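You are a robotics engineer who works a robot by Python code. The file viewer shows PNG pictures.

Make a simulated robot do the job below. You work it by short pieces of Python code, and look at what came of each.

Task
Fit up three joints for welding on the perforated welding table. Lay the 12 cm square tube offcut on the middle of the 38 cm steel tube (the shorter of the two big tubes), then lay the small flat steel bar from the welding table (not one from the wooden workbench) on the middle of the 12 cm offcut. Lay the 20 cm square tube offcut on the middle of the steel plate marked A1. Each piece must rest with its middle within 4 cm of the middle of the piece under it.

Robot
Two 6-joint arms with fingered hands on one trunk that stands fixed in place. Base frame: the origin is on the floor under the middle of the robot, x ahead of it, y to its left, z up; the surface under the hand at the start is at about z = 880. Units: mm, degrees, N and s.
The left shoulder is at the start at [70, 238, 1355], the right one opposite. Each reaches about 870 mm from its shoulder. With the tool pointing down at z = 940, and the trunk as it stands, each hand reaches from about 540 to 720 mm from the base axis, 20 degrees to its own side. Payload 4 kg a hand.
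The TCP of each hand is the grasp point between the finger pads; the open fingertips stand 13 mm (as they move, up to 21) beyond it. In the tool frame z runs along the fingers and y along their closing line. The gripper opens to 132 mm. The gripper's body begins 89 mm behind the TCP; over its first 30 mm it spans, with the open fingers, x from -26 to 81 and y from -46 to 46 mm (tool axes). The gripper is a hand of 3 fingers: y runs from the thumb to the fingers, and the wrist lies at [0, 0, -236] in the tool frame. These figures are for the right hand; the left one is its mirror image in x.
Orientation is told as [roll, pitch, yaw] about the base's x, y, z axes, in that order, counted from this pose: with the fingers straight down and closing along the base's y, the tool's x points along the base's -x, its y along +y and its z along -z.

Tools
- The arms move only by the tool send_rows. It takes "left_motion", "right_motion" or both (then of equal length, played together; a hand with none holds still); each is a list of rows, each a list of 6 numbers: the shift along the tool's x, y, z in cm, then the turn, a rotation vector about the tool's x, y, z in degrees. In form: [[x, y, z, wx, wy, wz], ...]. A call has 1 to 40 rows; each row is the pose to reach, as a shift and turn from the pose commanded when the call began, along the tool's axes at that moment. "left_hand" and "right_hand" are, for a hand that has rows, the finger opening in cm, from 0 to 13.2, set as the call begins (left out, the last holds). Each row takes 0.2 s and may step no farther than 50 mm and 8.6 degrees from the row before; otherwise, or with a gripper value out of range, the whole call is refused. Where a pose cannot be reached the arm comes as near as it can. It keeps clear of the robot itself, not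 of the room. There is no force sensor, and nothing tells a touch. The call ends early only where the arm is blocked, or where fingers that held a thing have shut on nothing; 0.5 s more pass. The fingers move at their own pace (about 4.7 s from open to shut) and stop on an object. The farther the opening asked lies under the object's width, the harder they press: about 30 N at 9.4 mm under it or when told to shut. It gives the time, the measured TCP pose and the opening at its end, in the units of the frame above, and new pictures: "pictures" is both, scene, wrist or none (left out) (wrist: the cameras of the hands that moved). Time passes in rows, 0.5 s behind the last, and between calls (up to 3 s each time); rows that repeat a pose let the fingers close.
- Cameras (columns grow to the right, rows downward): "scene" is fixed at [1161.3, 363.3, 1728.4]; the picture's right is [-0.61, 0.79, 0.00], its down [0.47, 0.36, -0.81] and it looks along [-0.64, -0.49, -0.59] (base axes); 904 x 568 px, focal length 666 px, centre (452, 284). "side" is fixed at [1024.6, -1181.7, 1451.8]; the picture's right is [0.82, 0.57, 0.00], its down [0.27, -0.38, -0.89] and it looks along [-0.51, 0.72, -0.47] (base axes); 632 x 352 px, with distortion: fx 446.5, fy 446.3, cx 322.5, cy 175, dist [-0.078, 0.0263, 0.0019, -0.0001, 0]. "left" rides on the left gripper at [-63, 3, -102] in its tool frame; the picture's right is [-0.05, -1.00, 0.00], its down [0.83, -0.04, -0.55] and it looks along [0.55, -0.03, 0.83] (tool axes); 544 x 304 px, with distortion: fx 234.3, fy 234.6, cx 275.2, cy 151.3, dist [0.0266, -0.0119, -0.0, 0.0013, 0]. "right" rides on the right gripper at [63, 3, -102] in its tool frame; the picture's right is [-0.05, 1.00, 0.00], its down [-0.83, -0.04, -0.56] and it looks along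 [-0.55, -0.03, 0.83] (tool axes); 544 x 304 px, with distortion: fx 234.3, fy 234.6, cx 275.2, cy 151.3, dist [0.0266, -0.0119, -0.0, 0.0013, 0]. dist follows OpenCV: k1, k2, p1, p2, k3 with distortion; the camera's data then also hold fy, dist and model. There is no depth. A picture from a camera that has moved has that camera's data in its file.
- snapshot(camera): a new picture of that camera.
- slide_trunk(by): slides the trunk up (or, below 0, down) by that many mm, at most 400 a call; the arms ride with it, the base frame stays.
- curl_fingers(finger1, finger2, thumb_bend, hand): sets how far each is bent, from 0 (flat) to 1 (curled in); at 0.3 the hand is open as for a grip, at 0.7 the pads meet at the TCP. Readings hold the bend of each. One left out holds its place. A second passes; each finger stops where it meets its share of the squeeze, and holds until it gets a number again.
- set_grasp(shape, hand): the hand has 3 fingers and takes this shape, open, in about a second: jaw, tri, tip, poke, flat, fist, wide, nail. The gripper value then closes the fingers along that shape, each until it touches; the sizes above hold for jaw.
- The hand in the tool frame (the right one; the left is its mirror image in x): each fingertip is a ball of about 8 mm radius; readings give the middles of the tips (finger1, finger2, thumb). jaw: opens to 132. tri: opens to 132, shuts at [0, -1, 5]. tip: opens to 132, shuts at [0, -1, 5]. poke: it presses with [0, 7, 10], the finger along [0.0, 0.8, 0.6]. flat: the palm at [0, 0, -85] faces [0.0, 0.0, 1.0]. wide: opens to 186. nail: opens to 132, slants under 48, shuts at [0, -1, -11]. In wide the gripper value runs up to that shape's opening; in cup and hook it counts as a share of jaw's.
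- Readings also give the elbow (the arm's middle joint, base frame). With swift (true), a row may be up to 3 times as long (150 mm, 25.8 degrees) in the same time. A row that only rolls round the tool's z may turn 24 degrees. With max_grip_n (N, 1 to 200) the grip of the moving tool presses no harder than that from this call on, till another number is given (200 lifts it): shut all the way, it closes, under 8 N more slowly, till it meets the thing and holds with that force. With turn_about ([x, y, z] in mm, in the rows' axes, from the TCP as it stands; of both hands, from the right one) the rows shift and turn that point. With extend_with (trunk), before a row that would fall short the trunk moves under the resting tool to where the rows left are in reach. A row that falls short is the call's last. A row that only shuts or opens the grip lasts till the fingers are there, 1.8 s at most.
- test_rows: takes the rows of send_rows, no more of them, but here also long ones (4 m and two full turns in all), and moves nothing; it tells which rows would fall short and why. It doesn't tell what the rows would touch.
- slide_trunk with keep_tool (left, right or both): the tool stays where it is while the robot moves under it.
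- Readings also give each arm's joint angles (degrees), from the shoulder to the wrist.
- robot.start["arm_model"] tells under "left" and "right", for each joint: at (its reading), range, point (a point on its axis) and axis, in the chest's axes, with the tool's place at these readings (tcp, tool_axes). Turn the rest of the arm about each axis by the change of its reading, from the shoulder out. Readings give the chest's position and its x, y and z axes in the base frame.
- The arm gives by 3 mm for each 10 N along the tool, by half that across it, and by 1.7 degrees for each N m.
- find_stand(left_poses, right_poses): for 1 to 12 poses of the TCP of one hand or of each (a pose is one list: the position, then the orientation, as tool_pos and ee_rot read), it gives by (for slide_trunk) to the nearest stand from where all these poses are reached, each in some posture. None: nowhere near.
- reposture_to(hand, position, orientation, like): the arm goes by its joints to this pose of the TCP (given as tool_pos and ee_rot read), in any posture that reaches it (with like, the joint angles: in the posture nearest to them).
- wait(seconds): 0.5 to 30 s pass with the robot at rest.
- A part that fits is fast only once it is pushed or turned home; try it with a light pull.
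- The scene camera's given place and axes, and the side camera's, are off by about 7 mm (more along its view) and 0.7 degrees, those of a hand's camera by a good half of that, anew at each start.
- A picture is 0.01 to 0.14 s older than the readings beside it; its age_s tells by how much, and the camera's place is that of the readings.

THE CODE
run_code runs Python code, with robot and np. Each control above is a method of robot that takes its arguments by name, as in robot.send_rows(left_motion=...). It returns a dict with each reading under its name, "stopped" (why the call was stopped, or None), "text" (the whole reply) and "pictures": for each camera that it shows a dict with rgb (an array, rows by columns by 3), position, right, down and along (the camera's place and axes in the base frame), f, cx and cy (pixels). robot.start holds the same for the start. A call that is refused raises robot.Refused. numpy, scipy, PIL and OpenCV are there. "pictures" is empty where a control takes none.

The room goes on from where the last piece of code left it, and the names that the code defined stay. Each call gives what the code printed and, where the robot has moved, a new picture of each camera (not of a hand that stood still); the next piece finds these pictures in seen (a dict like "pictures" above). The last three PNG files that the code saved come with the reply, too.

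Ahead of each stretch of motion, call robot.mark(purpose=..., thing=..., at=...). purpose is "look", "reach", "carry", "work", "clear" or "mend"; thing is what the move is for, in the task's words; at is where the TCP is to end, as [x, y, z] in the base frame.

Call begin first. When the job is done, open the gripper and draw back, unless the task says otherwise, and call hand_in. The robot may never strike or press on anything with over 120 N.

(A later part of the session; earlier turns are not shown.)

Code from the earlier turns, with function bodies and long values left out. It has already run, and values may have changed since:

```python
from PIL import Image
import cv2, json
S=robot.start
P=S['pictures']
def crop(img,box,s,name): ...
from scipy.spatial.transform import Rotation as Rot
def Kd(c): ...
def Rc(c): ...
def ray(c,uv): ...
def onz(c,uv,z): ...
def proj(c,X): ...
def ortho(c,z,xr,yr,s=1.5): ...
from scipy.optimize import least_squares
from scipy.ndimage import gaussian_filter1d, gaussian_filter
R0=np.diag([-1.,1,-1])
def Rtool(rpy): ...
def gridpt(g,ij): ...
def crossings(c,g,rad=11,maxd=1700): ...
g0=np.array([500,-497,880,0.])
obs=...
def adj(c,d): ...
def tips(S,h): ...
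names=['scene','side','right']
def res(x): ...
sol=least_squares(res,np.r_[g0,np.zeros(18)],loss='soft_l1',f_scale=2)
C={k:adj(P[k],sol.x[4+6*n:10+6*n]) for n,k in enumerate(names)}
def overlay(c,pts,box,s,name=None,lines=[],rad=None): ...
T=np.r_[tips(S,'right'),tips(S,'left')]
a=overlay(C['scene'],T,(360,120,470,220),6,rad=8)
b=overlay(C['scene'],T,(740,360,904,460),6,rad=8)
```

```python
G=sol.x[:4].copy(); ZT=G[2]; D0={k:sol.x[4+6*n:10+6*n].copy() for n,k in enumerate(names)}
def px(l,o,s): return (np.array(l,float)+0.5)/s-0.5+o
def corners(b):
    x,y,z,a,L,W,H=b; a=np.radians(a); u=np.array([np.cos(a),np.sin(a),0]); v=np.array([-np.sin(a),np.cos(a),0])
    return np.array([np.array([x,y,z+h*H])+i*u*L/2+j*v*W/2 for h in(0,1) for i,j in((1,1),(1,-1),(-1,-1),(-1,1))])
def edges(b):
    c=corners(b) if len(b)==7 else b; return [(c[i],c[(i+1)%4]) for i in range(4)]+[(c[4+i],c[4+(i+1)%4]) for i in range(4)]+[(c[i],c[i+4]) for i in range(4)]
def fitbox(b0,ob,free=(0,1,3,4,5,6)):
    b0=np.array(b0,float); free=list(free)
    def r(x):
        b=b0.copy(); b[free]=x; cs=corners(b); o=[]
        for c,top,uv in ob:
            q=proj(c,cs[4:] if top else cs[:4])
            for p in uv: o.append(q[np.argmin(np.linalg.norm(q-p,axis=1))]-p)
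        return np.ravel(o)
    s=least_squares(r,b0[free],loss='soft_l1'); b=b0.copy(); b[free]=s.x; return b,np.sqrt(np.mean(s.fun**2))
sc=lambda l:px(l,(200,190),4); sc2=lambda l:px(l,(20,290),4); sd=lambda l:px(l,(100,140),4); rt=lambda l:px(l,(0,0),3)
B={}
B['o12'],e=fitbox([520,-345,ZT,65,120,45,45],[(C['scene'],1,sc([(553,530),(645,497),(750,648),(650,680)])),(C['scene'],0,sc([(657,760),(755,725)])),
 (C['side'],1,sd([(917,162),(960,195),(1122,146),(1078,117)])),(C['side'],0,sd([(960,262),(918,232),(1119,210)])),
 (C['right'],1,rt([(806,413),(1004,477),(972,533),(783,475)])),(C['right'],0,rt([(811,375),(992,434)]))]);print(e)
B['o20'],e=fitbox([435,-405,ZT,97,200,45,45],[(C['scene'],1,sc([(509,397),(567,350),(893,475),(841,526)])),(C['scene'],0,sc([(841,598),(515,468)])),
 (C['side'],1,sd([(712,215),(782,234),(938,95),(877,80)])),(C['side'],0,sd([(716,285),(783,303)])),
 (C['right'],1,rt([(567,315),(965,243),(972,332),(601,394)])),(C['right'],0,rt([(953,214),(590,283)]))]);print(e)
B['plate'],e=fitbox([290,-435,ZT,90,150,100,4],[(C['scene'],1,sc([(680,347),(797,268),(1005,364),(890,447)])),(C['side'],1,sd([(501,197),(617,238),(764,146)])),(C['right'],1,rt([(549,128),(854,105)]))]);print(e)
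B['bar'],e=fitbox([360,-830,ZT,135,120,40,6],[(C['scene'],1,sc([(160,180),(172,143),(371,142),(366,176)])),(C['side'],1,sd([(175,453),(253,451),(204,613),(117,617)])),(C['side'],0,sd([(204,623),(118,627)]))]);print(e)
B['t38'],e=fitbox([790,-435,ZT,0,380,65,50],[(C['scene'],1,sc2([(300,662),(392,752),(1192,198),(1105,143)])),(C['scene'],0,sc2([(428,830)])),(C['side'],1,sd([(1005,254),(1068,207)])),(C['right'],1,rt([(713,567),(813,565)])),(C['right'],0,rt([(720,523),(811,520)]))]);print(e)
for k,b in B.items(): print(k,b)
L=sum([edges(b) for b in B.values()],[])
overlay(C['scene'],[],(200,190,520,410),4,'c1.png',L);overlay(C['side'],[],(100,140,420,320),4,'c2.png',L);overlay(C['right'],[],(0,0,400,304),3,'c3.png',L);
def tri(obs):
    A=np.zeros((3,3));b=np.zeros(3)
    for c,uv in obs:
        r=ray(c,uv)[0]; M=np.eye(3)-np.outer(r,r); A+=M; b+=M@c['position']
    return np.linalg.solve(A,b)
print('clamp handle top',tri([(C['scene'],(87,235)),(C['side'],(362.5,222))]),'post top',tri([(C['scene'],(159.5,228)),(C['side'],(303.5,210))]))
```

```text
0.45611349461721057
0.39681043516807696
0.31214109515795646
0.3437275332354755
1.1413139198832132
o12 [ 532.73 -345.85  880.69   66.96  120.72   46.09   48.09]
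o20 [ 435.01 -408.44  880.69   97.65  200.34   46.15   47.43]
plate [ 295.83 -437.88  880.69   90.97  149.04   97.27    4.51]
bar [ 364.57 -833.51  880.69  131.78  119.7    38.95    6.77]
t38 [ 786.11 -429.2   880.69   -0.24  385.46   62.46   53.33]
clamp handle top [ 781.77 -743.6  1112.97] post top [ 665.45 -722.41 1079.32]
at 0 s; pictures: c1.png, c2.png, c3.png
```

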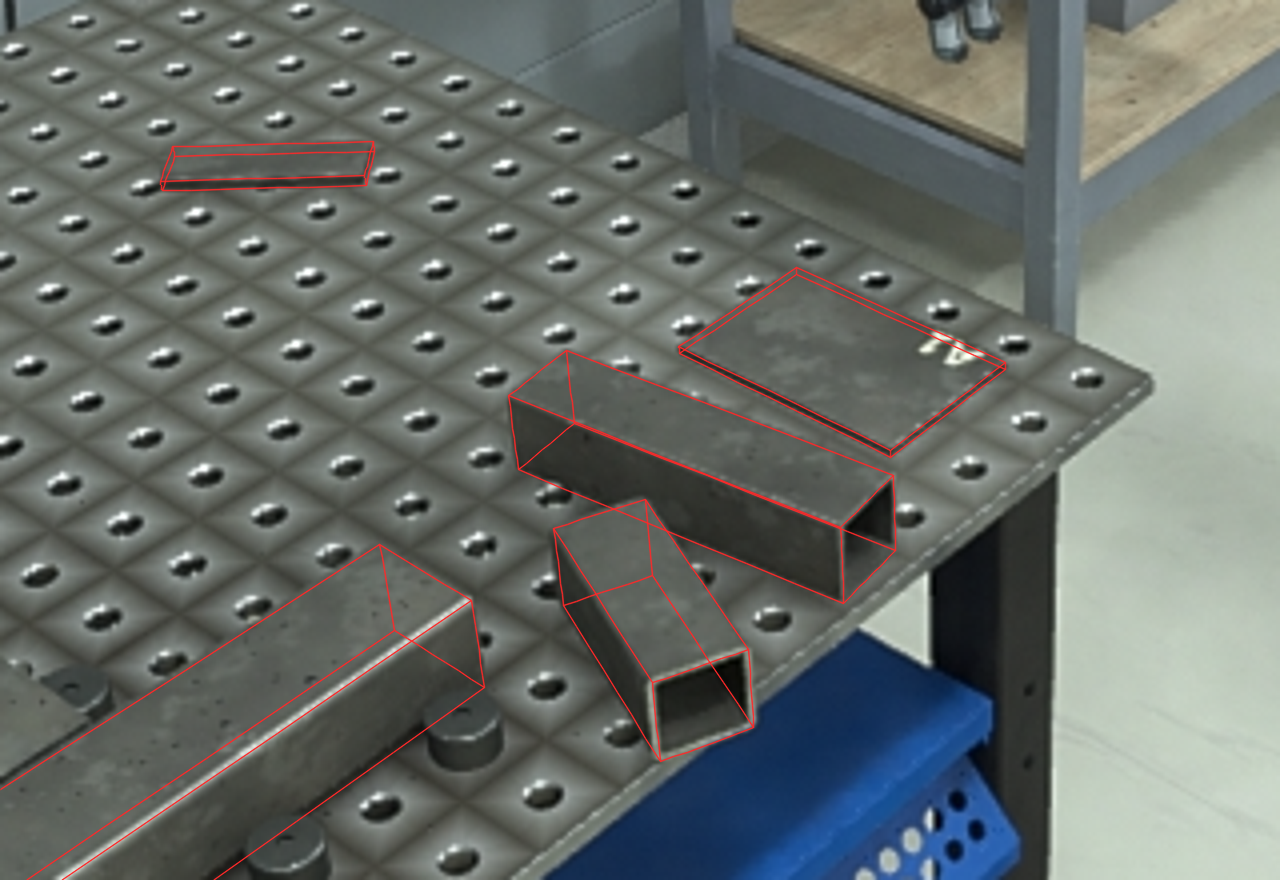

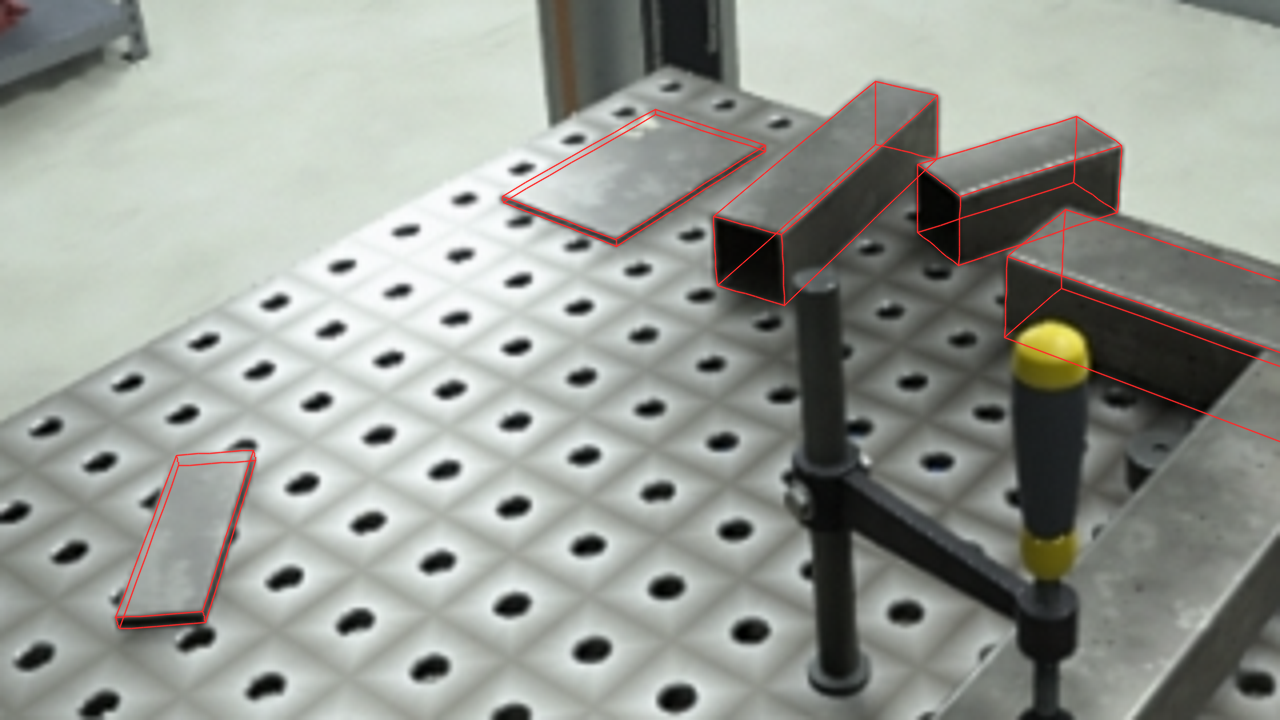

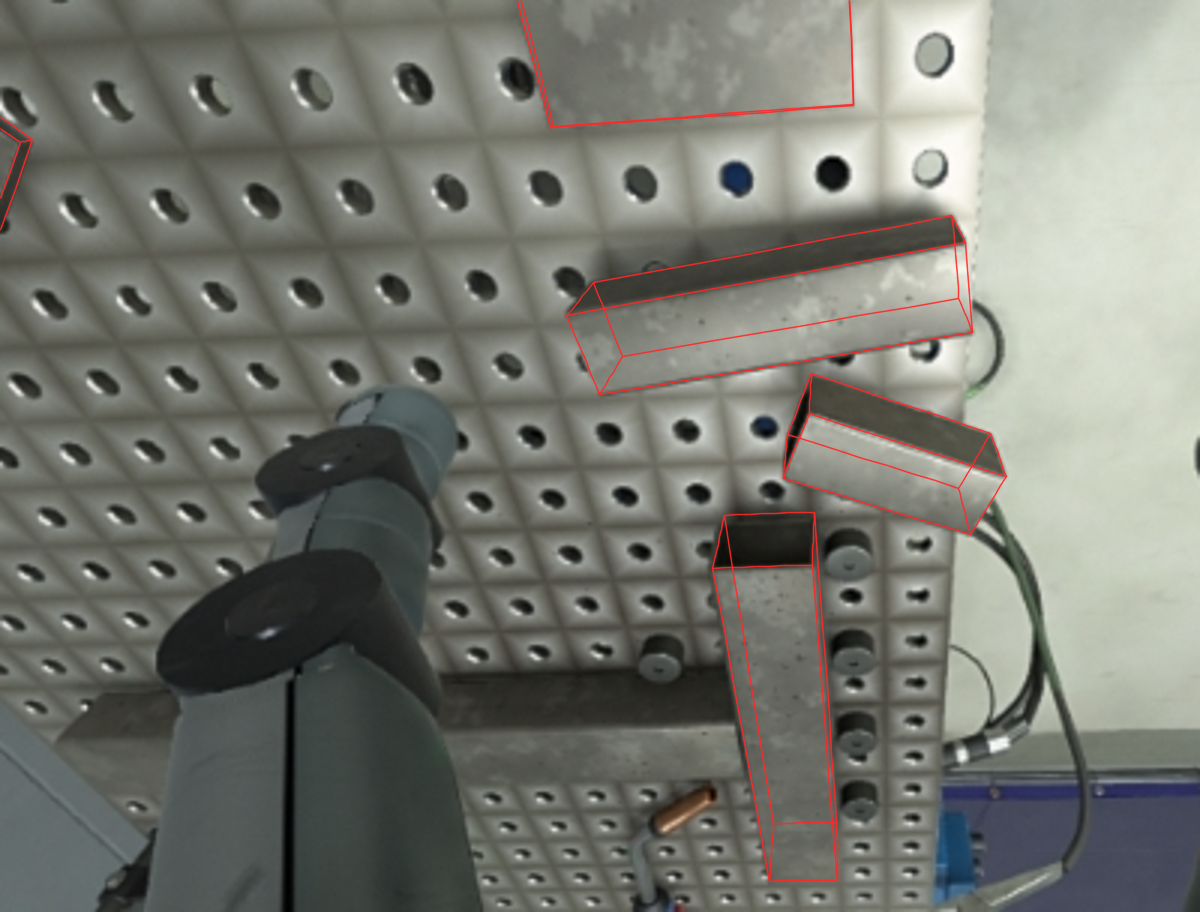

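```python
def patch(c,z,xr,yr,s=1):
    xs=np.arange(xr[1],xr[0],-1/s); ys=np.arange(yr[1],yr[0],-1/s)
    X,Y=np.meshgrid(xs,ys,indexing='ij')
    uv=proj(c,np.c_[X.ravel(),Y.ravel(),np.full(X.size,z)]).reshape(len(xs),len(ys),2).astype(np.float32)
    g=cv2.remap(np.log(cv2.cvtColor(c['rgb'],cv2.COLOR_RGB2GRAY).astype(np.float32)+5),uv[...,0],uv[...,1],cv2.INTER_CUBIC)
    return gaussian_filter(g,1.5)-gaussian_filter(g,7)
for z in np.arange(928,942,1.):
    p={k:patch(C[k],z,(610,960),(-452,-408)) for k in names}
    print(z,[round(np.corrcoef(p[a].ravel(),p[b].ravel())[0,1],3) for a,b in(('scene','side'),('scene','right'),('side','right'))])
Image.fromarray(np.hstack([ortho(C[k],934.5,(560,1010),(-520,-350),2.5) for k in names])).save('c1.png')
overlay(C['scene'],[],(20,290,360,520),4,'c2.png',L);overlay(C['side'],[],(330,170,570,310),5,'c3.png',L);
```

```text
928.0 [np.float64(0.09), np.float64(-0.048), np.float64(-0.065)]
929.0 [np.float64(0.038), np.float64(-0.031), np.float64(-0.189)]
930.0 [np.float64(-0.056), np.float64(0.002), np.float64(-0.195)]
931.0 [np.float64(-0.111), np.float64(0.032), np.float64(-0.176)]
932.0 [np.float64(-0.114), np.float64(0.052), np.float64(-0.147)]
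933.0 [np.float64(-0.033), np.float64(0.103), np.float64(-0.074)]
934.0 [np.float64(0.154), np.float64(0.255), np.float64(0.104)]
935.0 [np.float64(0.45), np.float64(0.53), np.float64(0.409)]
936.0 [np.float64(0.741), np.float64(0.81), np.float64(0.721)]
937.0 [np.float64(0.785), np.float64(0.887), np.float64(0.809)]
938.0 [np.float64(0.53), np.float64(0.696), np.float64(0.593)]
939.0 [np.float64(0.211), np.float64(0.399), np.float64(0.251)]
940.0 [np.float64(0.004), np.float64(0.183), np.float64(-0.008)]
941.0 [np.float64(-0.078), np.float64(0.087), np.float64(-0.124)]
at 0 s; pictures: c1.png, c2.png, c3.png
```

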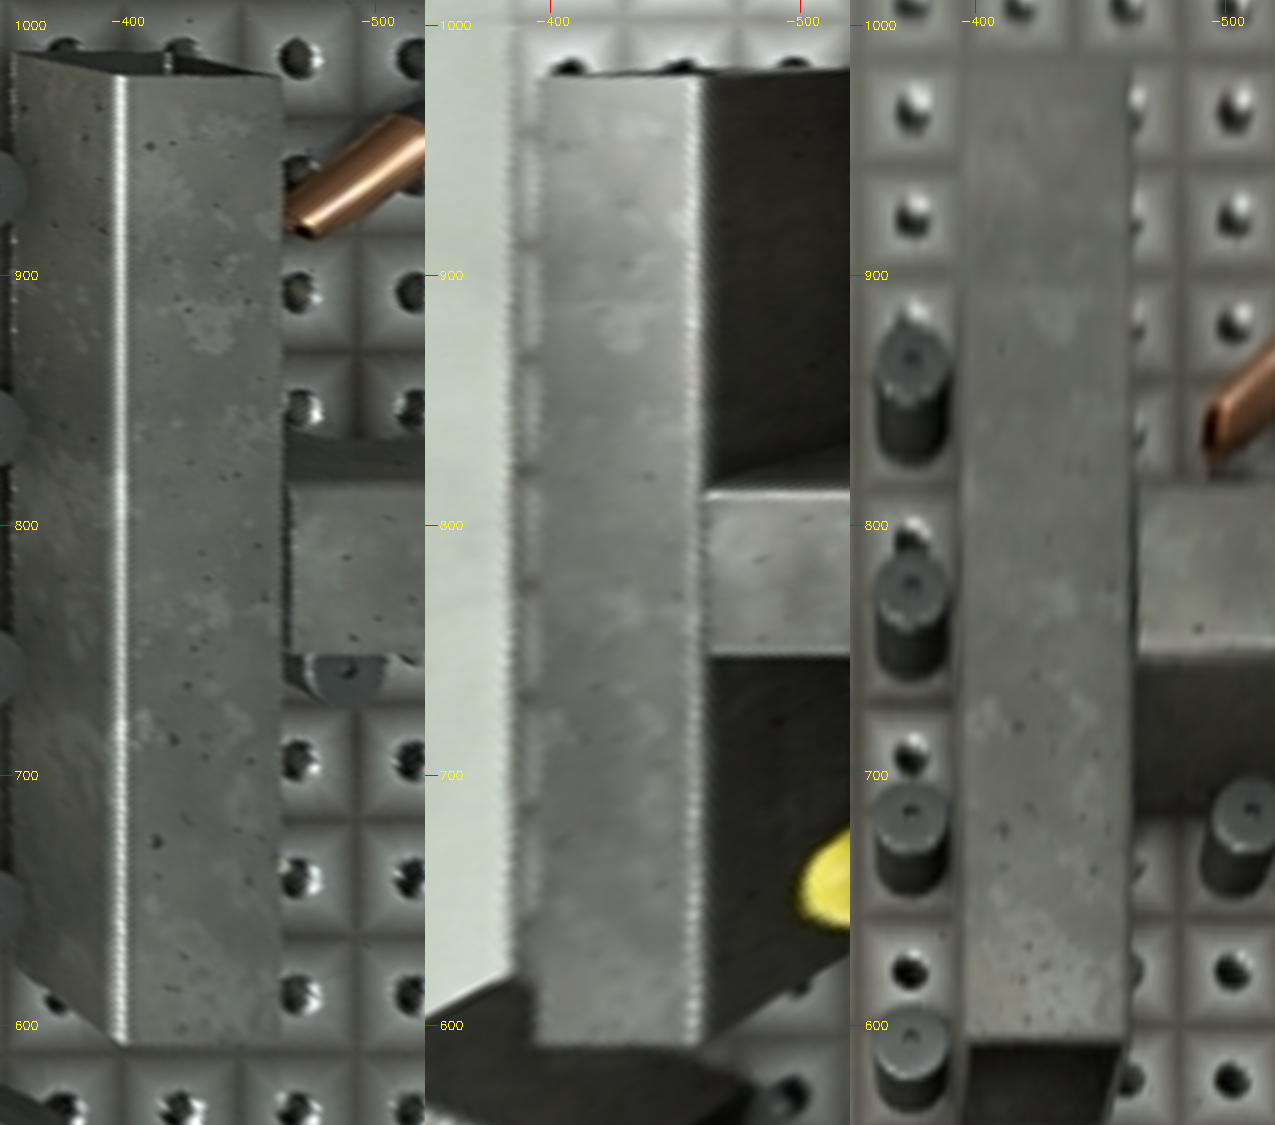

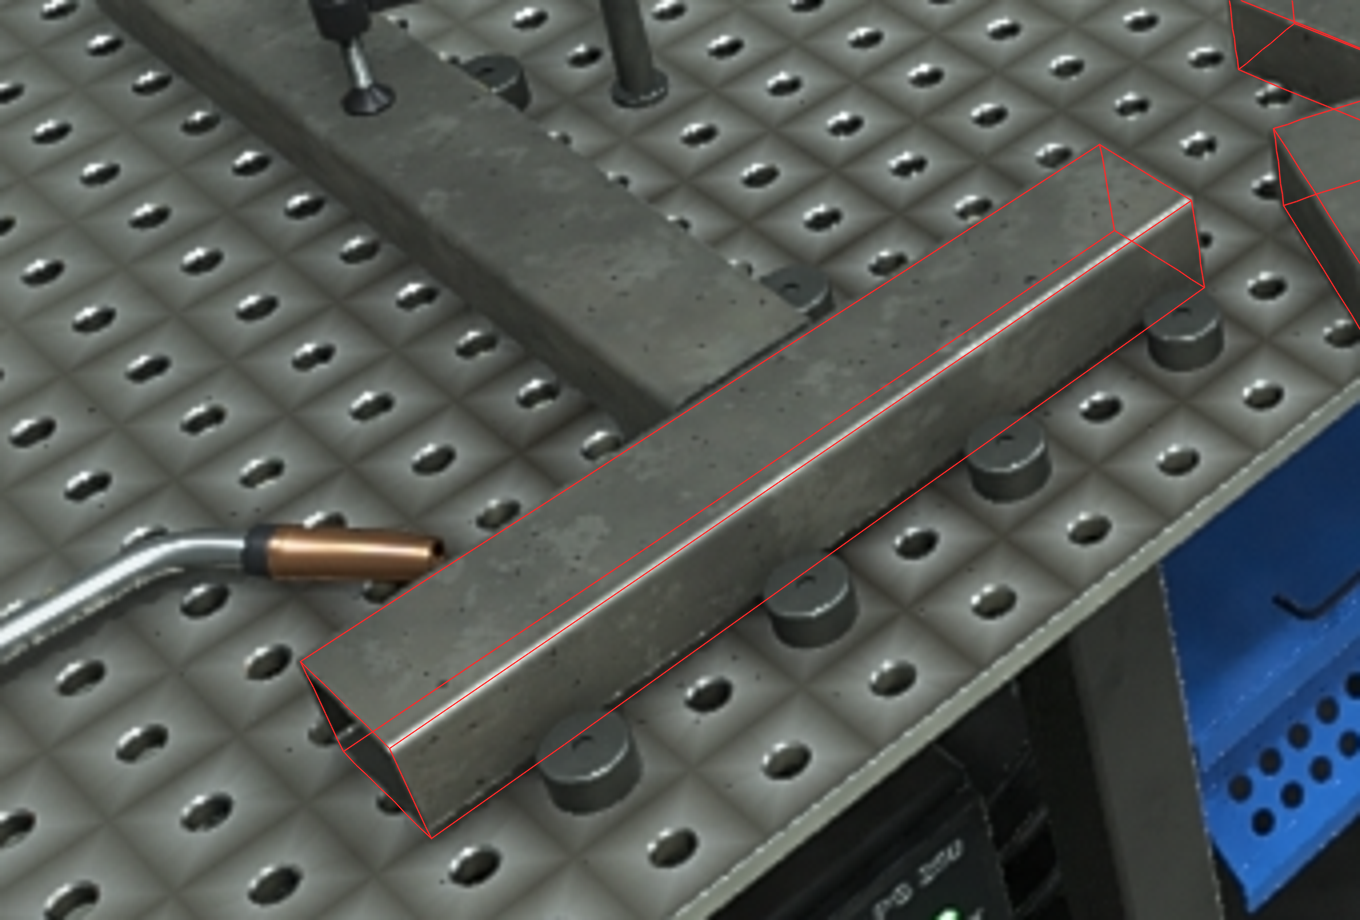

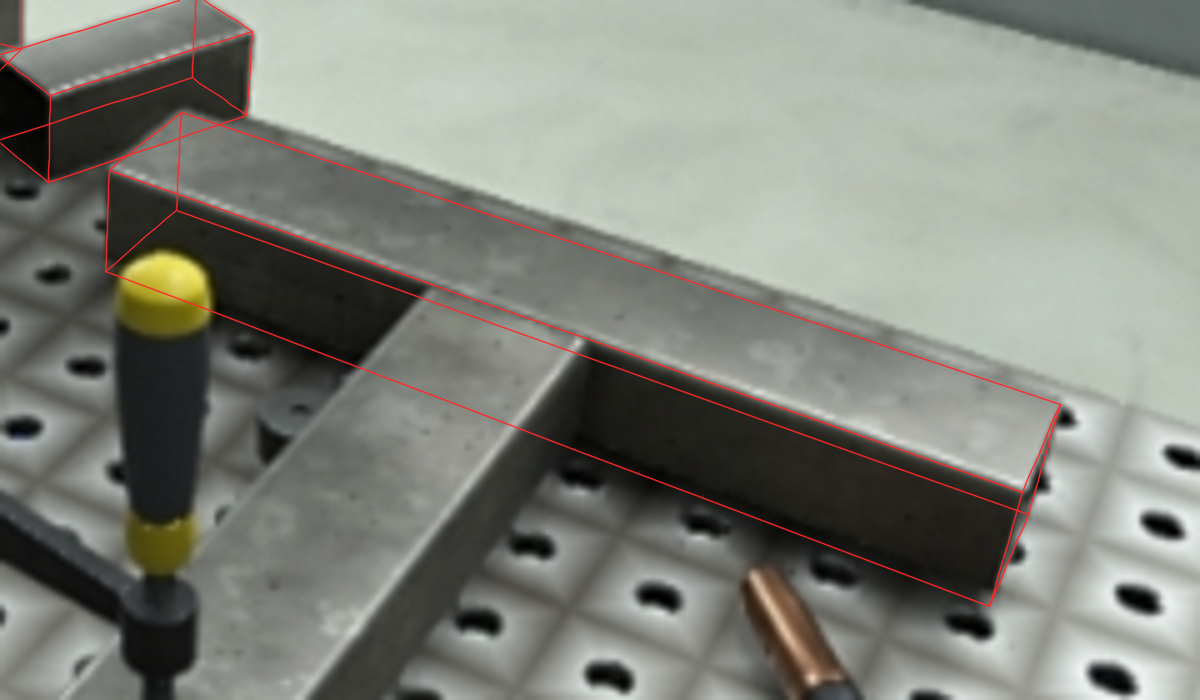

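```python
B['t38']=np.array([787,-428.5,ZT,-0.1,384,66,936.6-ZT])
def topz(b,cams,zs,m=6):
    a=np.radians(b[3]); u=np.array([np.cos(a),np.sin(a)]); v=np.array([-u[1],u[0]])
    U,V=np.meshgrid(np.arange(-b[4]/2+m,b[4]/2-m),np.arange(-b[5]/2+m,b[5]/2-m),indexing='ij')
    XY=b[:2]+U.reshape(-1,1)*u+V.reshape(-1,1)*v; out=[]
    for z in zs:
        ps=[]
        for c in cams:
            uv=proj(c,np.c_[XY,np.full(len(XY),z)]).reshape(*U.shape,2).astype(np.float32)
            g=cv2.remap(np.log(cv2.cvtColor(c['rgb'],cv2.COLOR_RGB2GRAY).astype(np.float32)+5),uv[...,0],uv[...,1],cv2.INTER_CUBIC)
            ps.append((gaussian_filter(g,1.5)-gaussian_filter(g,7)).ravel())
        cc=np.corrcoef(ps); out.append(cc[np.triu_indices(len(cams),1)].mean())
    i=np.argmax(out); return zs[i],out[i]
for k in('o12','o20'): print(k,topz(B[k],list(C.values()),np.arange(924,934,.25)))
for k in('plate','bar'): print(k,topz(B[k],[C['scene'],C['side']],np.arange(881,892,.25)))
AM=S['arm_model']['right']; AT=np.array(AM['at']); RG=np.array(AM['range']); JI=[0,1,3,4,5,6]
def fk(q,chz=1354.1):
    R=np.eye(3); t=np.zeros(3); pts=[]
    for i in range(7):
        p=np.array(AM['point'][i]); a=np.array(AM['axis'][i]); pts.append(R@p+t)
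        if i==2: continue
        Ri=Rot.from_rotvec(a/np.linalg.norm(a)*np.radians(q[i]-AT[i])).as_matrix()
        t=t+R@(p-Ri@p); R=R@Ri
    CA=np.array(S['chest axes']).T; o=np.array([2.9,0,chz])
    return CA@(R@AM['tcp']+t)+o, CA@R@np.array(AM['tool_axes']).T, np.array(pts)@CA.T+o
def ik(p,R,q0,chz=1354.1):
    def r(x):
        q=np.zeros(7); q[JI]=x; a,b,_=fk(q,chz); return np.r_[a-p,300*Rot.from_matrix(b@R.T).as_rotvec()]
    s=least_squares(r,np.clip(np.array(q0,float)[JI],RG[JI,0]+.01,RG[JI,1]-.01),bounds=(RG[JI,0],RG[JI,1])); q=np.zeros(7); q[JI]=s.x
    return q,np.linalg.norm(s.fun)
def Rlean(az,th): return Rtool([0,-th,az])
print(fk(AT)[0], Rlean(0,30)[:,2])
qd=[20,40,0,100,-60,90,60]
for nm,p,R,zs in [('o12 pre',[510,-400,1010],Rlean(67,30),[1354,1300,1250]),('o12',[531,-350,912],Rlean(67,30),[1354,1300,1250]),('o12 place',[775,-428,968],Rlean(0,30),[1354,1300,1250]),('o12 place33',[775,-428,968],Rlean(0,33),[1354,1300,1250]),
  ('bar',[364,-833,900],Rlean(-48,25),[1354,1300,1250,1200]),('bar place',[770,-428,1003],Rlean(0,25),[1300,1250,1200]),
  ('o20',[435,-408,915],Rlean(97.6,0),[1354,1300,1250]),('o20 place',[296,-438,919],Rlean(91,0),[1400,1354,1300,1250])]:
    for z in zs:
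        q,e=ik(np.array(p,float),R,qd,z); pts=fk(q,z)[2]; print(nm,z,q.round(0),round(e,1),'elbow',pts[3].round(0),'R',np.linalg.norm(pts[5]-pts[1]).round(0))
```

```text
o12 (np.float64(930.75), np.float64(0.666423805451419))
o20 (np.float64(930.75), np.float64(0.6375429414691114))
plate (np.float64(887.0), np.float64(0.7966953456198531))
bar (np.float64(888.5), np.float64(0.9368367665430349))
[ 355.28 -374.23 1161.59] [ 0.5   0.   -0.87]
o12 pre 1354 [  15.   49.    0.   88. -104.   92.   25.] 0.0 elbow [ 153. -479. 1159.] R 498.0
o12 pre 1300 [ 18.  53.   0.  92. -99.  95.  31.] 0.0 elbow [ 160. -493. 1126.] R 486.0
o12 pre 1250 [ 23.  55.   0.  94. -97. 100.  35.] 0.0 elbow [ 171. -500. 1094.] R 479.0
o12 1354 [  16.   33.    0.   80. -120.   88.   19.] 0.0 elbow [ 172. -412. 1104.] R 527.0
o12 1300 [  17.   37.    0.   86. -116.   92.   25.] 0.0 elbow [ 174. -429. 1063.] R 505.0
o12 1250 [  20.   40.    0.   91. -112.   96.   30.] 0.0 elbow [ 181. -443. 1029.] R 489.0
o12 place 1354 [  67.   17.    0.   11. -162.   50.   68.] 3.5 elbow [ 364. -333. 1263.] R 639.0
o12 place 1300 [  62.   18.    0.   30. -163.   65.   73.] 0.0 elbow [ 353. -338. 1184.] R 630.0
o12 place 1250 [  63.   19.    0.   38. -163.   73.   74.] 0.0 elbow [ 354. -341. 1139.] R 622.0
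o12 place33 1354 [  60.   18.    0.   23. -160.   53.   69.] 0.0 elbow [ 349. -336. 1227.] R 635.0
o12 place33 1300 [  57.   19.    0.   38. -161.   64.   73.] 0.0 elbow [ 342. -341. 1161.] R 621.0
o12 place33 1250 [  59.   20.    0.   44. -161.   72.   75.] 0.0 elbow [ 344. -345. 1119.] R 612.0
bar 1354 [   3.   64.    0.   41. -111.   48.   93.] 0.0 elbow [ 108. -526. 1217.] R 617.0
bar 1300 [ -11.   75.    0.   52. -100.   47.  102.] 0.0 elbow [  83. -547. 1214.] R 598.0
bar 1250 [-31.  90.   0.  55. -77.  41. 102.] 7.1 elbow [  96. -558. 1235.] R 592.0
bar 1200 [-20.  90.   0.  52. -82.  52. 100.] 20.7 elbow [  98. -558. 1190.] R 598.0
bar place 1300 [  66.   19.    0.   30. -164.   73.   73.] 8.3 elbow [ 360. -341. 1206.] R 630.0
bar place 1250 [  68.   19.    0.   35. -164.   80.   74.] 10.8 elbow [ 362. -344. 1165.] R 624.0
bar place 1200 [  71.   20.    0.   38. -164.   85.   74.] 14.8 elbow [ 365. -347. 1131.] R 621.0
o20 1354 [   5.   36.    0.  101. -143.  104.   -1.] 0.0 elbow [ 123. -426. 1099.] R 451.0
o20 1300 [   8.   41.    0.  106. -136.  110.    4.] 0.0 elbow [ 133. -447. 1064.] R 429.0
o20 1250 [  12.   45.    0.  110. -130.  115.    8.] 0.6 elbow [ 145. -465. 1035.] R 414.0
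o20 place 1400 [ -36.   72.    0.  116. -122.   65.   26.] 0.0 elbow [  37. -543. 1305.] R 389.0
o20 place 1354 [ -41.   90.    0.  120. -113.   57.   36.] 17.3 elbow [  93. -558. 1335.] R 372.0
o20 place 1300 [ -31.   90.    0.  123. -108.   69.   36.] 40.9 elbow [  96. -558. 1285.] R 358.0
o20 place 1250 [ -21.   90.    0.  125. -102.   79.   36.] 56.4 elbow [  98. -558. 1240.] R 347.0
at 0 s; pictures: none, as the robot has not moved
```

```python
for k in('o12','o20'): B[k][5:7]=50
B['plate'][6]=6; B['bar'][5:7]=40,7.8
from scipy.interpolate import BSpline
cmd={'p':np.array(S['right_tool_pos'],float),'R':Rtool(S['right_ee_rot'])}; last=S
def path(ctrl,start=None,v=190,w=32,acc=330,vend=None,nmin=2):
    """smooth B-spline from the commanded pose through control poses, eased in time; a pose each 0.2 s"""
    st=start or (cmd['p'],cmd['R']); ctrl=[st]+list(ctrl); Rr=ctrl[-1][1]
    Y=np.array([np.r_[p,np.degrees(Rot.from_matrix(R@Rr.T).as_rotvec())] for p,R in ctrl]); n=len(Y); k=min(2,n-1)
    kn=np.r_[np.zeros(k),np.linspace(0,1,n-k+1),np.ones(k)]; Z=BSpline(kn,Y,k)(np.linspace(0,1,2001))
    d=np.diff(Z,axis=0); ds=np.maximum(np.linalg.norm(d[:,:3],axis=1),np.linalg.norm(d[:,3:],axis=1)*v/w)+1e-9
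    s=np.r_[0,np.cumsum(ds)]; sm=(s[1:]+s[:-1])/2
    vel=np.minimum(v,np.minimum(np.sqrt(2*acc*sm+100),np.sqrt(2*(vend or acc)*(s[-1]-sm)+25)))
    t=np.r_[0,np.cumsum(ds/vel)]; N=max(nmin,int(np.ceil(t[-1]/0.2)))
    tt=np.linspace(0,t[-1],N+1)[1:]; W=np.array([np.interp(tt,t,Z[:,i]) for i in range(6)]).T
    return [(x[:3],Rot.from_rotvec(np.radians(x[3:])).as_matrix()@Rr) for x in W]
def rows(ps): return [np.r_[cmd['R'].T@(p-cmd['p'])/10,np.degrees(Rot.from_matrix(cmd['R'].T@R).as_rotvec())].round(4).tolist() for p,R in ps]
def check(ps,q=None,chz=None,every=2):
    q=np.array(last['right_joint angles'] if q is None else q,float); chz=chz or last['chest position'][2]
    for i,(p,R) in enumerate(ps):
        q0=q.copy(); q0[1]=min(q0[1],80); q,e=ik(p,R,q0,chz); pts=fk(q,chz)[2]
        if i%every==0 or i==len(ps)-1 or e>0.5: print(i,p.round(0),q.round(0),round(e,1),'elbow',pts[3].round(0),'R',np.linalg.norm(pts[5]-pts[1]).round(0))
    return q
def show(r):
    print('stopped',r['stopped'],'clock',r['clock'],'chest z',r['chest position'][2])
    for k in('tool_pos','ee_rot','gripper_width','bend','fingertips','joint angles','elbow'): print(k,r['right_'+k])
    print('err',np.array(r['right_tool_pos'])-cmd['p'],np.degrees(Rot.from_matrix(Rtool(r['right_ee_rot'])@cmd['R'].T).as_rotvec()))
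def go(ps,hand=None,**kw):
    global last
    if hand is not None: kw['right_hand']=hand
    r=robot.send_rows(right_motion=rows(ps),**kw); last=r
    if r['stopped']: print(r['text']); cmd['p']=np.array(r['right_tool_pos']); cmd['R']=Rtool(r['right_ee_rot'])
    else: cmd['p'],cmd['R']=np.array(ps[-1][0]),ps[-1][1]
    show(r); return r
up=np.array([0,0,1.])
def dirz(a): return np.array([np.cos(np.radians(a)),np.sin(np.radians(a)),0])
Rg=Rlean(B['o12'][3],35); pg=np.r_[B['o12'][:2],914.5]-3*dirz(B['o12'][3])
m1=path([(pg+110*up-25*dirz(67),Rg),(pg,Rg)],vend=200)
q=check(m1); print(robot.test_rows(right_motion=rows(m1))['text'])
Rp=Rlean(0,35); pp=np.array([779-3,-428.5,914.5+56])
m2=path([(pg+95*up,Rg),(pp+45*up-10*dirz(0),Rp),(pp,Rp)],start=(pg,Rg),vend=120)
q=check(m2,q); print(robot.test_rows(right_motion=rows(m1[1::2]+m1[-1:]+m2))['text'])
```

```text
0 [ 360. -375. 1159.] [ 11.  84.   0. 130. -87. 101. 130.] 0.0 elbow [ 106. -556. 1330.] R 322.0
1 [ 367. -375. 1153.] [  7.  90.   0. 130. -86.  93. 126.] 0.6 elbow [ 100. -558. 1358.] R 325.0
2 [ 379. -374. 1143.] [  5.  90.   0. 128. -87.  89. 120.] 1.9 elbow [ 100. -558. 1357.] R 331.0
3 [ 392. -374. 1131.] [  2.  90.   0. 127. -88.  84. 113.] 2.7 elbow [ 100. -558. 1356.] R 338.0
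4 [ 406. -373. 1118.] [ -1.  90.   0. 125. -89.  79. 106.] 2.5 elbow [ 100. -558. 1354.] R 347.0
5 [ 419. -373. 1105.] [ -4.  90.   0. 123. -89.  74.  98.] 1.0 elbow [ 100. -558. 1353.] R 357.0
6 [ 433. -372. 1091.] [ -1.  80.   0. 120. -94.  79.  90.] 0.0 elbow [ 100. -553. 1297.] R 369.0
8 [ 460. -369. 1061.] [   3.   65.    0.  113. -100.   83.   71.] 0.0 elbow [ 108. -529. 1223.] R 401.0
10 [ 488. -366. 1023.] [   7.   54.    0.  103. -104.   86.   51.] 0.0 elbow [ 123. -495. 1169.] R 442.0
12 [ 516. -359.  972.] [  12.   42.    0.   90. -108.   87.   30.] 0.0 elbow [ 148. -454. 1129.] R 493.0
14 [ 529. -352.  930.] [  14.   36.    0.   81. -112.   86.   18.] 0.0 elbow [ 163. -428. 1112.] R 524.0
16 [ 532. -349.  914.] [  15.   35.    0.   78. -113.   85.   16.] 0.0 elbow [ 166. -419. 1107.] R 532.0
right hand would fall short: row 3, 4, 5 (row 3: the arm can't take that pose from this posture; short by 7.0 mm and 3.0 degrees; another posture of the arm reaches the last pose; with extend_with the robot looks for a place from which the rows are in reach)
right fingertips at the last pose, as now bent (base frame): [[460.0, -326.0, 904.0], [467.0, -308.0, 918.0], [601.0, -376.0, 912.0]]
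0 [ 532. -349.  923.] [  15.   35.    0.   79. -112.   85.   17.] 0.0 elbow [ 166. -422. 1109.] R 528.0
2 [ 549. -354.  974.] [  17.   38.    0.   84. -111.   87.   27.] 0.0 elbow [ 174. -435. 1122.] R 513.0
4 [ 593. -369. 1004.] [  23.   37.    0.   82. -117.   85.   39.] 0.0 elbow [ 198. -429. 1130.] R 518.0
6 [ 637. -384. 1012.] [  28.   33.    0.   78. -126.   82.   48.] 0.0 elbow [ 224. -413. 1133.] R 533.0
8 [ 681. -399. 1012.] [  34.   29.    0.   71. -136.   78.   57.] 0.0 elbow [ 254. -391. 1140.] R 554.0
10 [ 721. -413. 1008.] [  41.   24.    0.   61. -147.   72.   64.] 0.0 elbow [ 285. -369. 1154.] R 579.0
12 [ 752. -422.  998.] [  48.   21.    0.   49. -154.   65.   69.] 0.0 elbow [ 311. -352. 1175.] R 603.0
14 [ 772. -428.  981.] [  54.   19.    0.   35. -158.   57.   71.] 0.0 elbow [ 333. -341. 1200.] R 624.0
16 [ 776. -428.  970.] [  56.   18.    0.   29. -159.   53.   70.] 0.0 elbow [ 340. -338. 1211.] R 631.0
right hand would fall short: row 2, 3 (row 2: the arm can't take that pose from this posture; short by 33.0 mm and 12.0 degrees; another posture of the arm reaches the last pose; with extend_with the robot looks for a place from which the rows are in reach)
right fingertips at the last pose, as now bent (base frame): [[768.0, -355.0, 960.0], [788.0, -355.0, 974.0], [777.0, -504.0, 968.0]]
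at 0 s; pictures: scene, side
```

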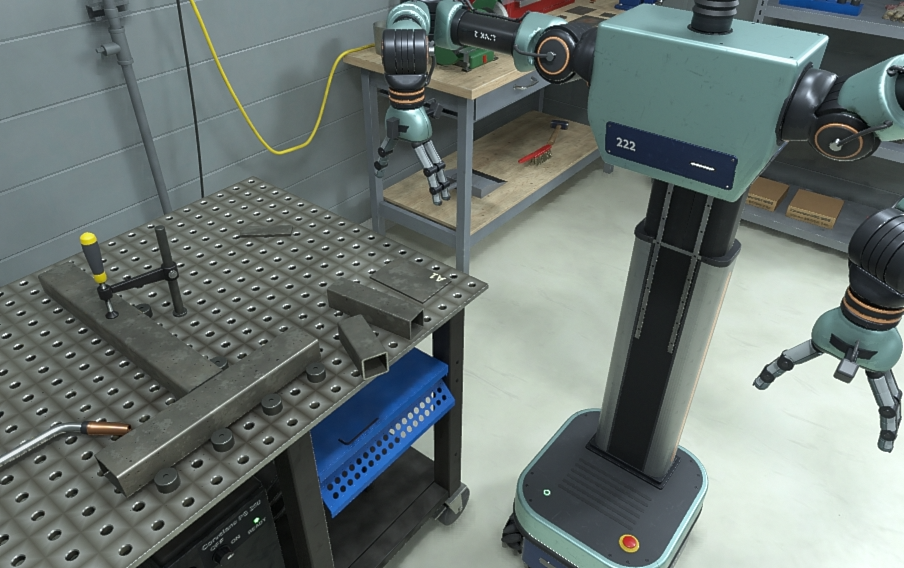

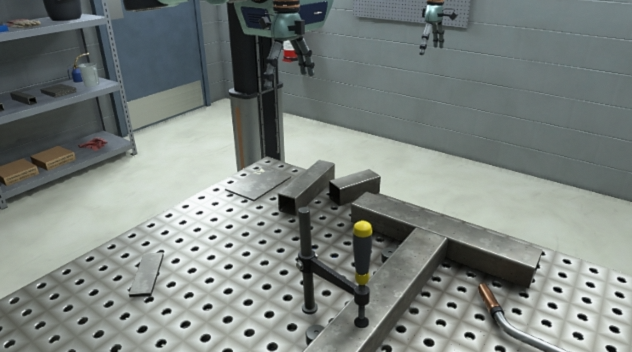

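```python
pre=pg+95*up-15*dirz(67)
qpre,_=ik(pre,Rg,[10,46,0,96,-106,86,25]); q0=np.array(S['right_joint angles']); off=cmd['p']-fk(q0)[0]
ct=[]
for f in(0.25,0.5,0.75):
    a,b,_=fk(q0+(qpre-q0)*f); ct.append((a+off*(1-f),b))
m1=path(ct+[(pre,Rg),(pg,Rg)],vend=200)
q=check(m1,every=1); print(robot.test_rows(right_motion=rows(m1))['text'])
print(len(m1+m2)); print(robot.test_rows(right_motion=rows(m1+m2))['text'])
```

```text
0 [ 361. -375. 1161.] [ 12.  83.   0. 130. -87. 102. 130.] 0.0 elbow [ 107. -556. 1325.] R 324.0
1 [ 370. -377. 1158.] [  9.  86.   0. 128. -86.  97. 125.] 0.0 elbow [ 103. -557. 1340.] R 331.0
2 [ 386. -379. 1152.] [  7.  89.   0. 126. -85.  91. 118.] 0.0 elbow [ 101. -558. 1351.] R 343.0
3 [ 403. -382. 1146.] [  8.  84.   0. 123. -88.  92. 110.] 0.0 elbow [ 105. -556. 1323.] R 358.0
4 [ 420. -384. 1139.] [  9.  79.   0. 119. -90.  93. 101.] 0.0 elbow [ 110. -552. 1297.] R 373.0
5 [ 436. -386. 1131.] [ 11.  74.   0. 116. -91.  93.  93.] 0.0 elbow [ 116. -546. 1275.] R 389.0
6 [ 451. -388. 1120.] [ 11.  70.   0. 112. -93.  93.  84.] 0.0 elbow [ 121. -539. 1255.] R 404.0
7 [ 466. -389. 1107.] [ 12.  66.   0. 109. -95.  92.  76.] 0.0 elbow [ 126. -531. 1235.] R 419.0
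8 [ 479. -389. 1093.] [ 13.  62.   0. 105. -97.  92.  67.] 0.0 elbow [ 132. -521. 1216.] R 433.0
9 [ 491. -386. 1077.] [ 13.  58.   0. 102. -98.  92.  58.] 0.0 elbow [ 138. -510. 1197.] R 448.0
10 [ 502. -382. 1059.] [  14.   54.    0.   98. -100.   91.   49.] 0.0 elbow [ 145. -497. 1180.] R 462.0
11 [ 512. -375. 1040.] [  15.   50.    0.   95. -102.   91.   40.] 0.0 elbow [ 151. -484. 1164.] R 475.0
12 [ 521. -366. 1010.] [  15.   45.    0.   90. -104.   90.   31.] 0.0 elbow [ 157. -466. 1145.] R 491.0
13 [ 526. -359.  977.] [  15.   41.    0.   86. -107.   88.   25.] 0.0 elbow [ 161. -449. 1129.] R 505.0
14 [ 529. -354.  951.] [  15.   38.    0.   83. -110.   87.   21.] 0.0 elbow [ 163. -436. 1119.] R 516.0
15 [ 530. -351.  931.] [  15.   36.    0.   80. -112.   86.   18.] 0.0 elbow [ 164. -427. 1112.] R 525.0
16 [ 531. -349.  919.] [  15.   35.    0.   79. -113.   85.   17.] 0.0 elbow [ 166. -422. 1108.] R 530.0
17 [ 532. -349.  914.] [  15.   35.    0.   78. -113.   85.   16.] 0.0 elbow [ 166. -419. 1107.] R 532.0
every row is in reach
right fingertips at the last pose, as now bent (base frame): [[460.0, -326.0, 904.0], [467.0, -308.0, 918.0], [601.0, -376.0, 912.0]]
35
every row is in reach
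right fingertips at the last pose, as now bent (base frame): [[768.0, -355.0, 960.0], [788.0, -355.0, 974.0], [777.0, -504.0, 968.0]]
at 0 s; pictures: scene, side
```

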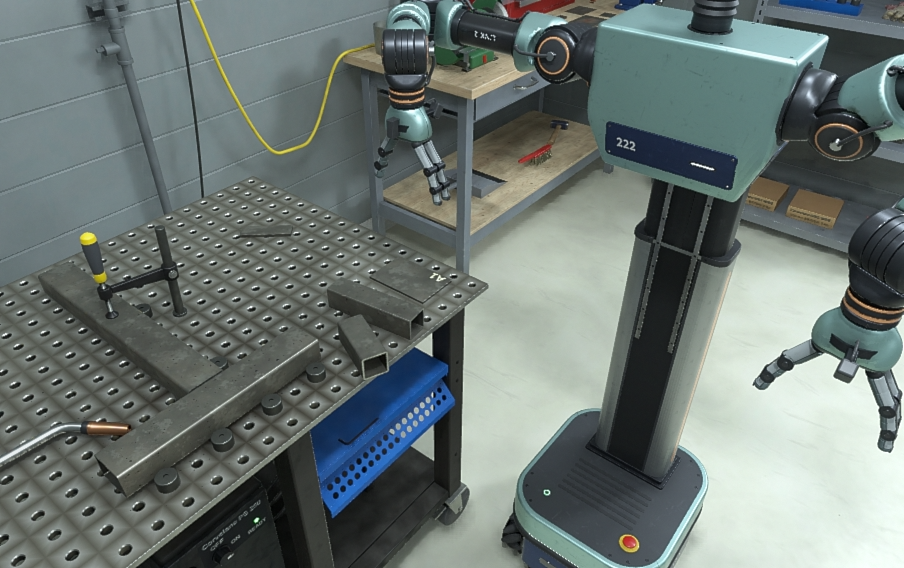

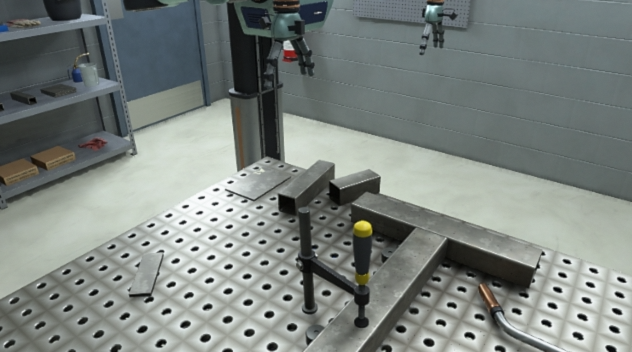

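```python
robot.mark(purpose="reach",thing="12 cm square tube offcut",at=pg.round(1).tolist())
r=go(m1,hand=7.2)
```

```text
stopped None clock 4.1 chest z 1355.3
tool_pos [535.7, -351.1, 935.8]
ee_rot [-5.4, -35.3, 69.7]
gripper_width 71.7
bend [0.48, 0.48, 0.45]
fingertips [[12.2, 44.4, 4.7], [-11.2, 44.1, 5.5], [-0.4, -45.8, 2.6]]
joint angles [13.2, 36.4, 0.0, 81.9, -112.0, 81.7, 16.7]
elbow [158.2, -427.2, 1109.5]
err [ 4.15 -2.49 21.3 ] [-1.35 -4.21 -0.37]
at 4 s; pictures: scene, right, left, side
```

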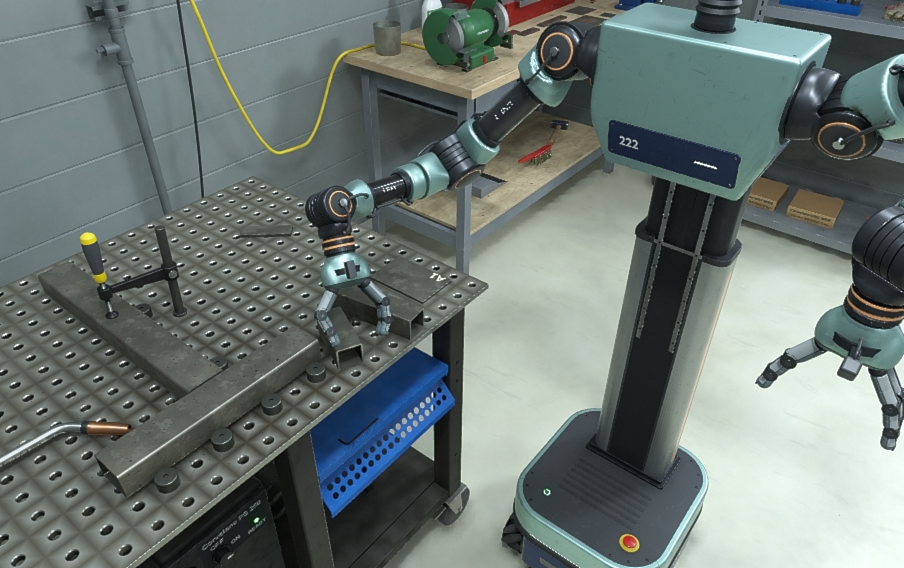

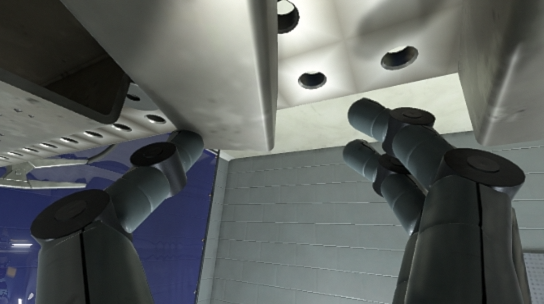

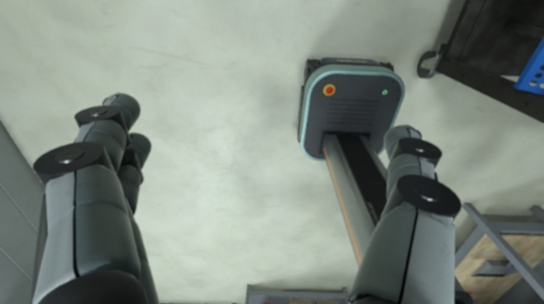

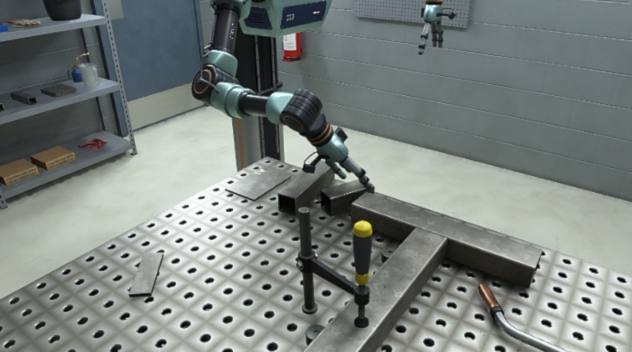

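```python
Rt0=Rtool(S['right_ee_rot']); pt0=np.array(S['right_tool_pos'])
HC={'p':Rt0.T@(C['right']['position']-pt0),'R':Rc(C['right'])@Rt0}
def cams(pics=None,r=None):
    pics=pics or seen; r=r or last; o={k:adj(pics[k],D0[k]) for k in('scene','side') if k in pics}
    if 'right' in pics:
        c=dict(pics['right']); Rt=Rtool(r['right_ee_rot']); c['position']=np.array(r['right_tool_pos'])+Rt@HC['p']
        for n,k in enumerate(('right','down','along')): c[k]=Rt@HC['R'][n]
        o['right']=c
    return o
C1=cams(); L=sum([edges(b) for b in B.values()],[]); T=tips(last,'right'); print(T); print(last['text'])
a=overlay(C1['scene'],T,(290,260,440,400),6,None,L,rad=8); b=overlay(C1['scene'],[],(290,260,440,400),6); Image.fromarray(np.hstack([a,b])).save('c1.png')
a=overlay(C1['side'],T,(280,135,400,235),7,None,L,rad=8); b=overlay(C1['side'],[],(280,135,400,235),7); Image.fromarray(np.hstack([a,b])).save('c2.png')
overlay(C1['right'],T,(0,0,544,304),3,'c3.png',rad=8);
```

```text
[[ 492.98 -340.46  921.52]
 [ 500.11 -322.26  934.42]
 [ 578.46 -367.63  937.44]]
clock: 4.1
left_tool_pos: [406.3, 362.5, 1113.2]
left_ee_rot: [-0.1, -0.1, 0.0]
left_gripper_width: 131.9
left_shape: jaw
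left_bend: [0.3, 0.3, 0.3]
left_fingertips: [[-12.4, 73.2, 4.9], [12.1, 74.1, 4.7], [-0.4, -74.4, 3.8]]
left_joint angles: [-23.7, 136.4, 0.0, 121.7, -60.7, 46.4, -59.9]
left_elbow: [188.6, 457.4, 1555.5]
right_tool_pos: [535.7, -351.1, 935.8]
right_ee_rot: [-5.4, -35.3, 69.7]
right_gripper_width: 71.7
right_shape: jaw
right_bend: [0.48, 0.48, 0.45]
right_fingertips: [[12.2, 44.4, 4.7], [-11.2, 44.1, 5.5], [-0.4, -45.8, 2.6]]
right_joint angles: [13.2, 36.4, 0.0, 81.9, -112.0, 81.7, 16.7]
right_elbow: [158.2, -427.2, 1109.5]
right joints allow a turn about the tool's z of: [150.0, -180.0]
trunk travel left (down, up): [-801.0, 139.0]
chest position: [-5.1, 2.6, 1355.3]
chest axes: [[1.0, -0.0005, 0.0032], [0.0005, 1.0, -0.0015], [-0.0032, 0.0015, 1.0]]
at 4 s; pictures: c1.png, c2.png, c3.png
```

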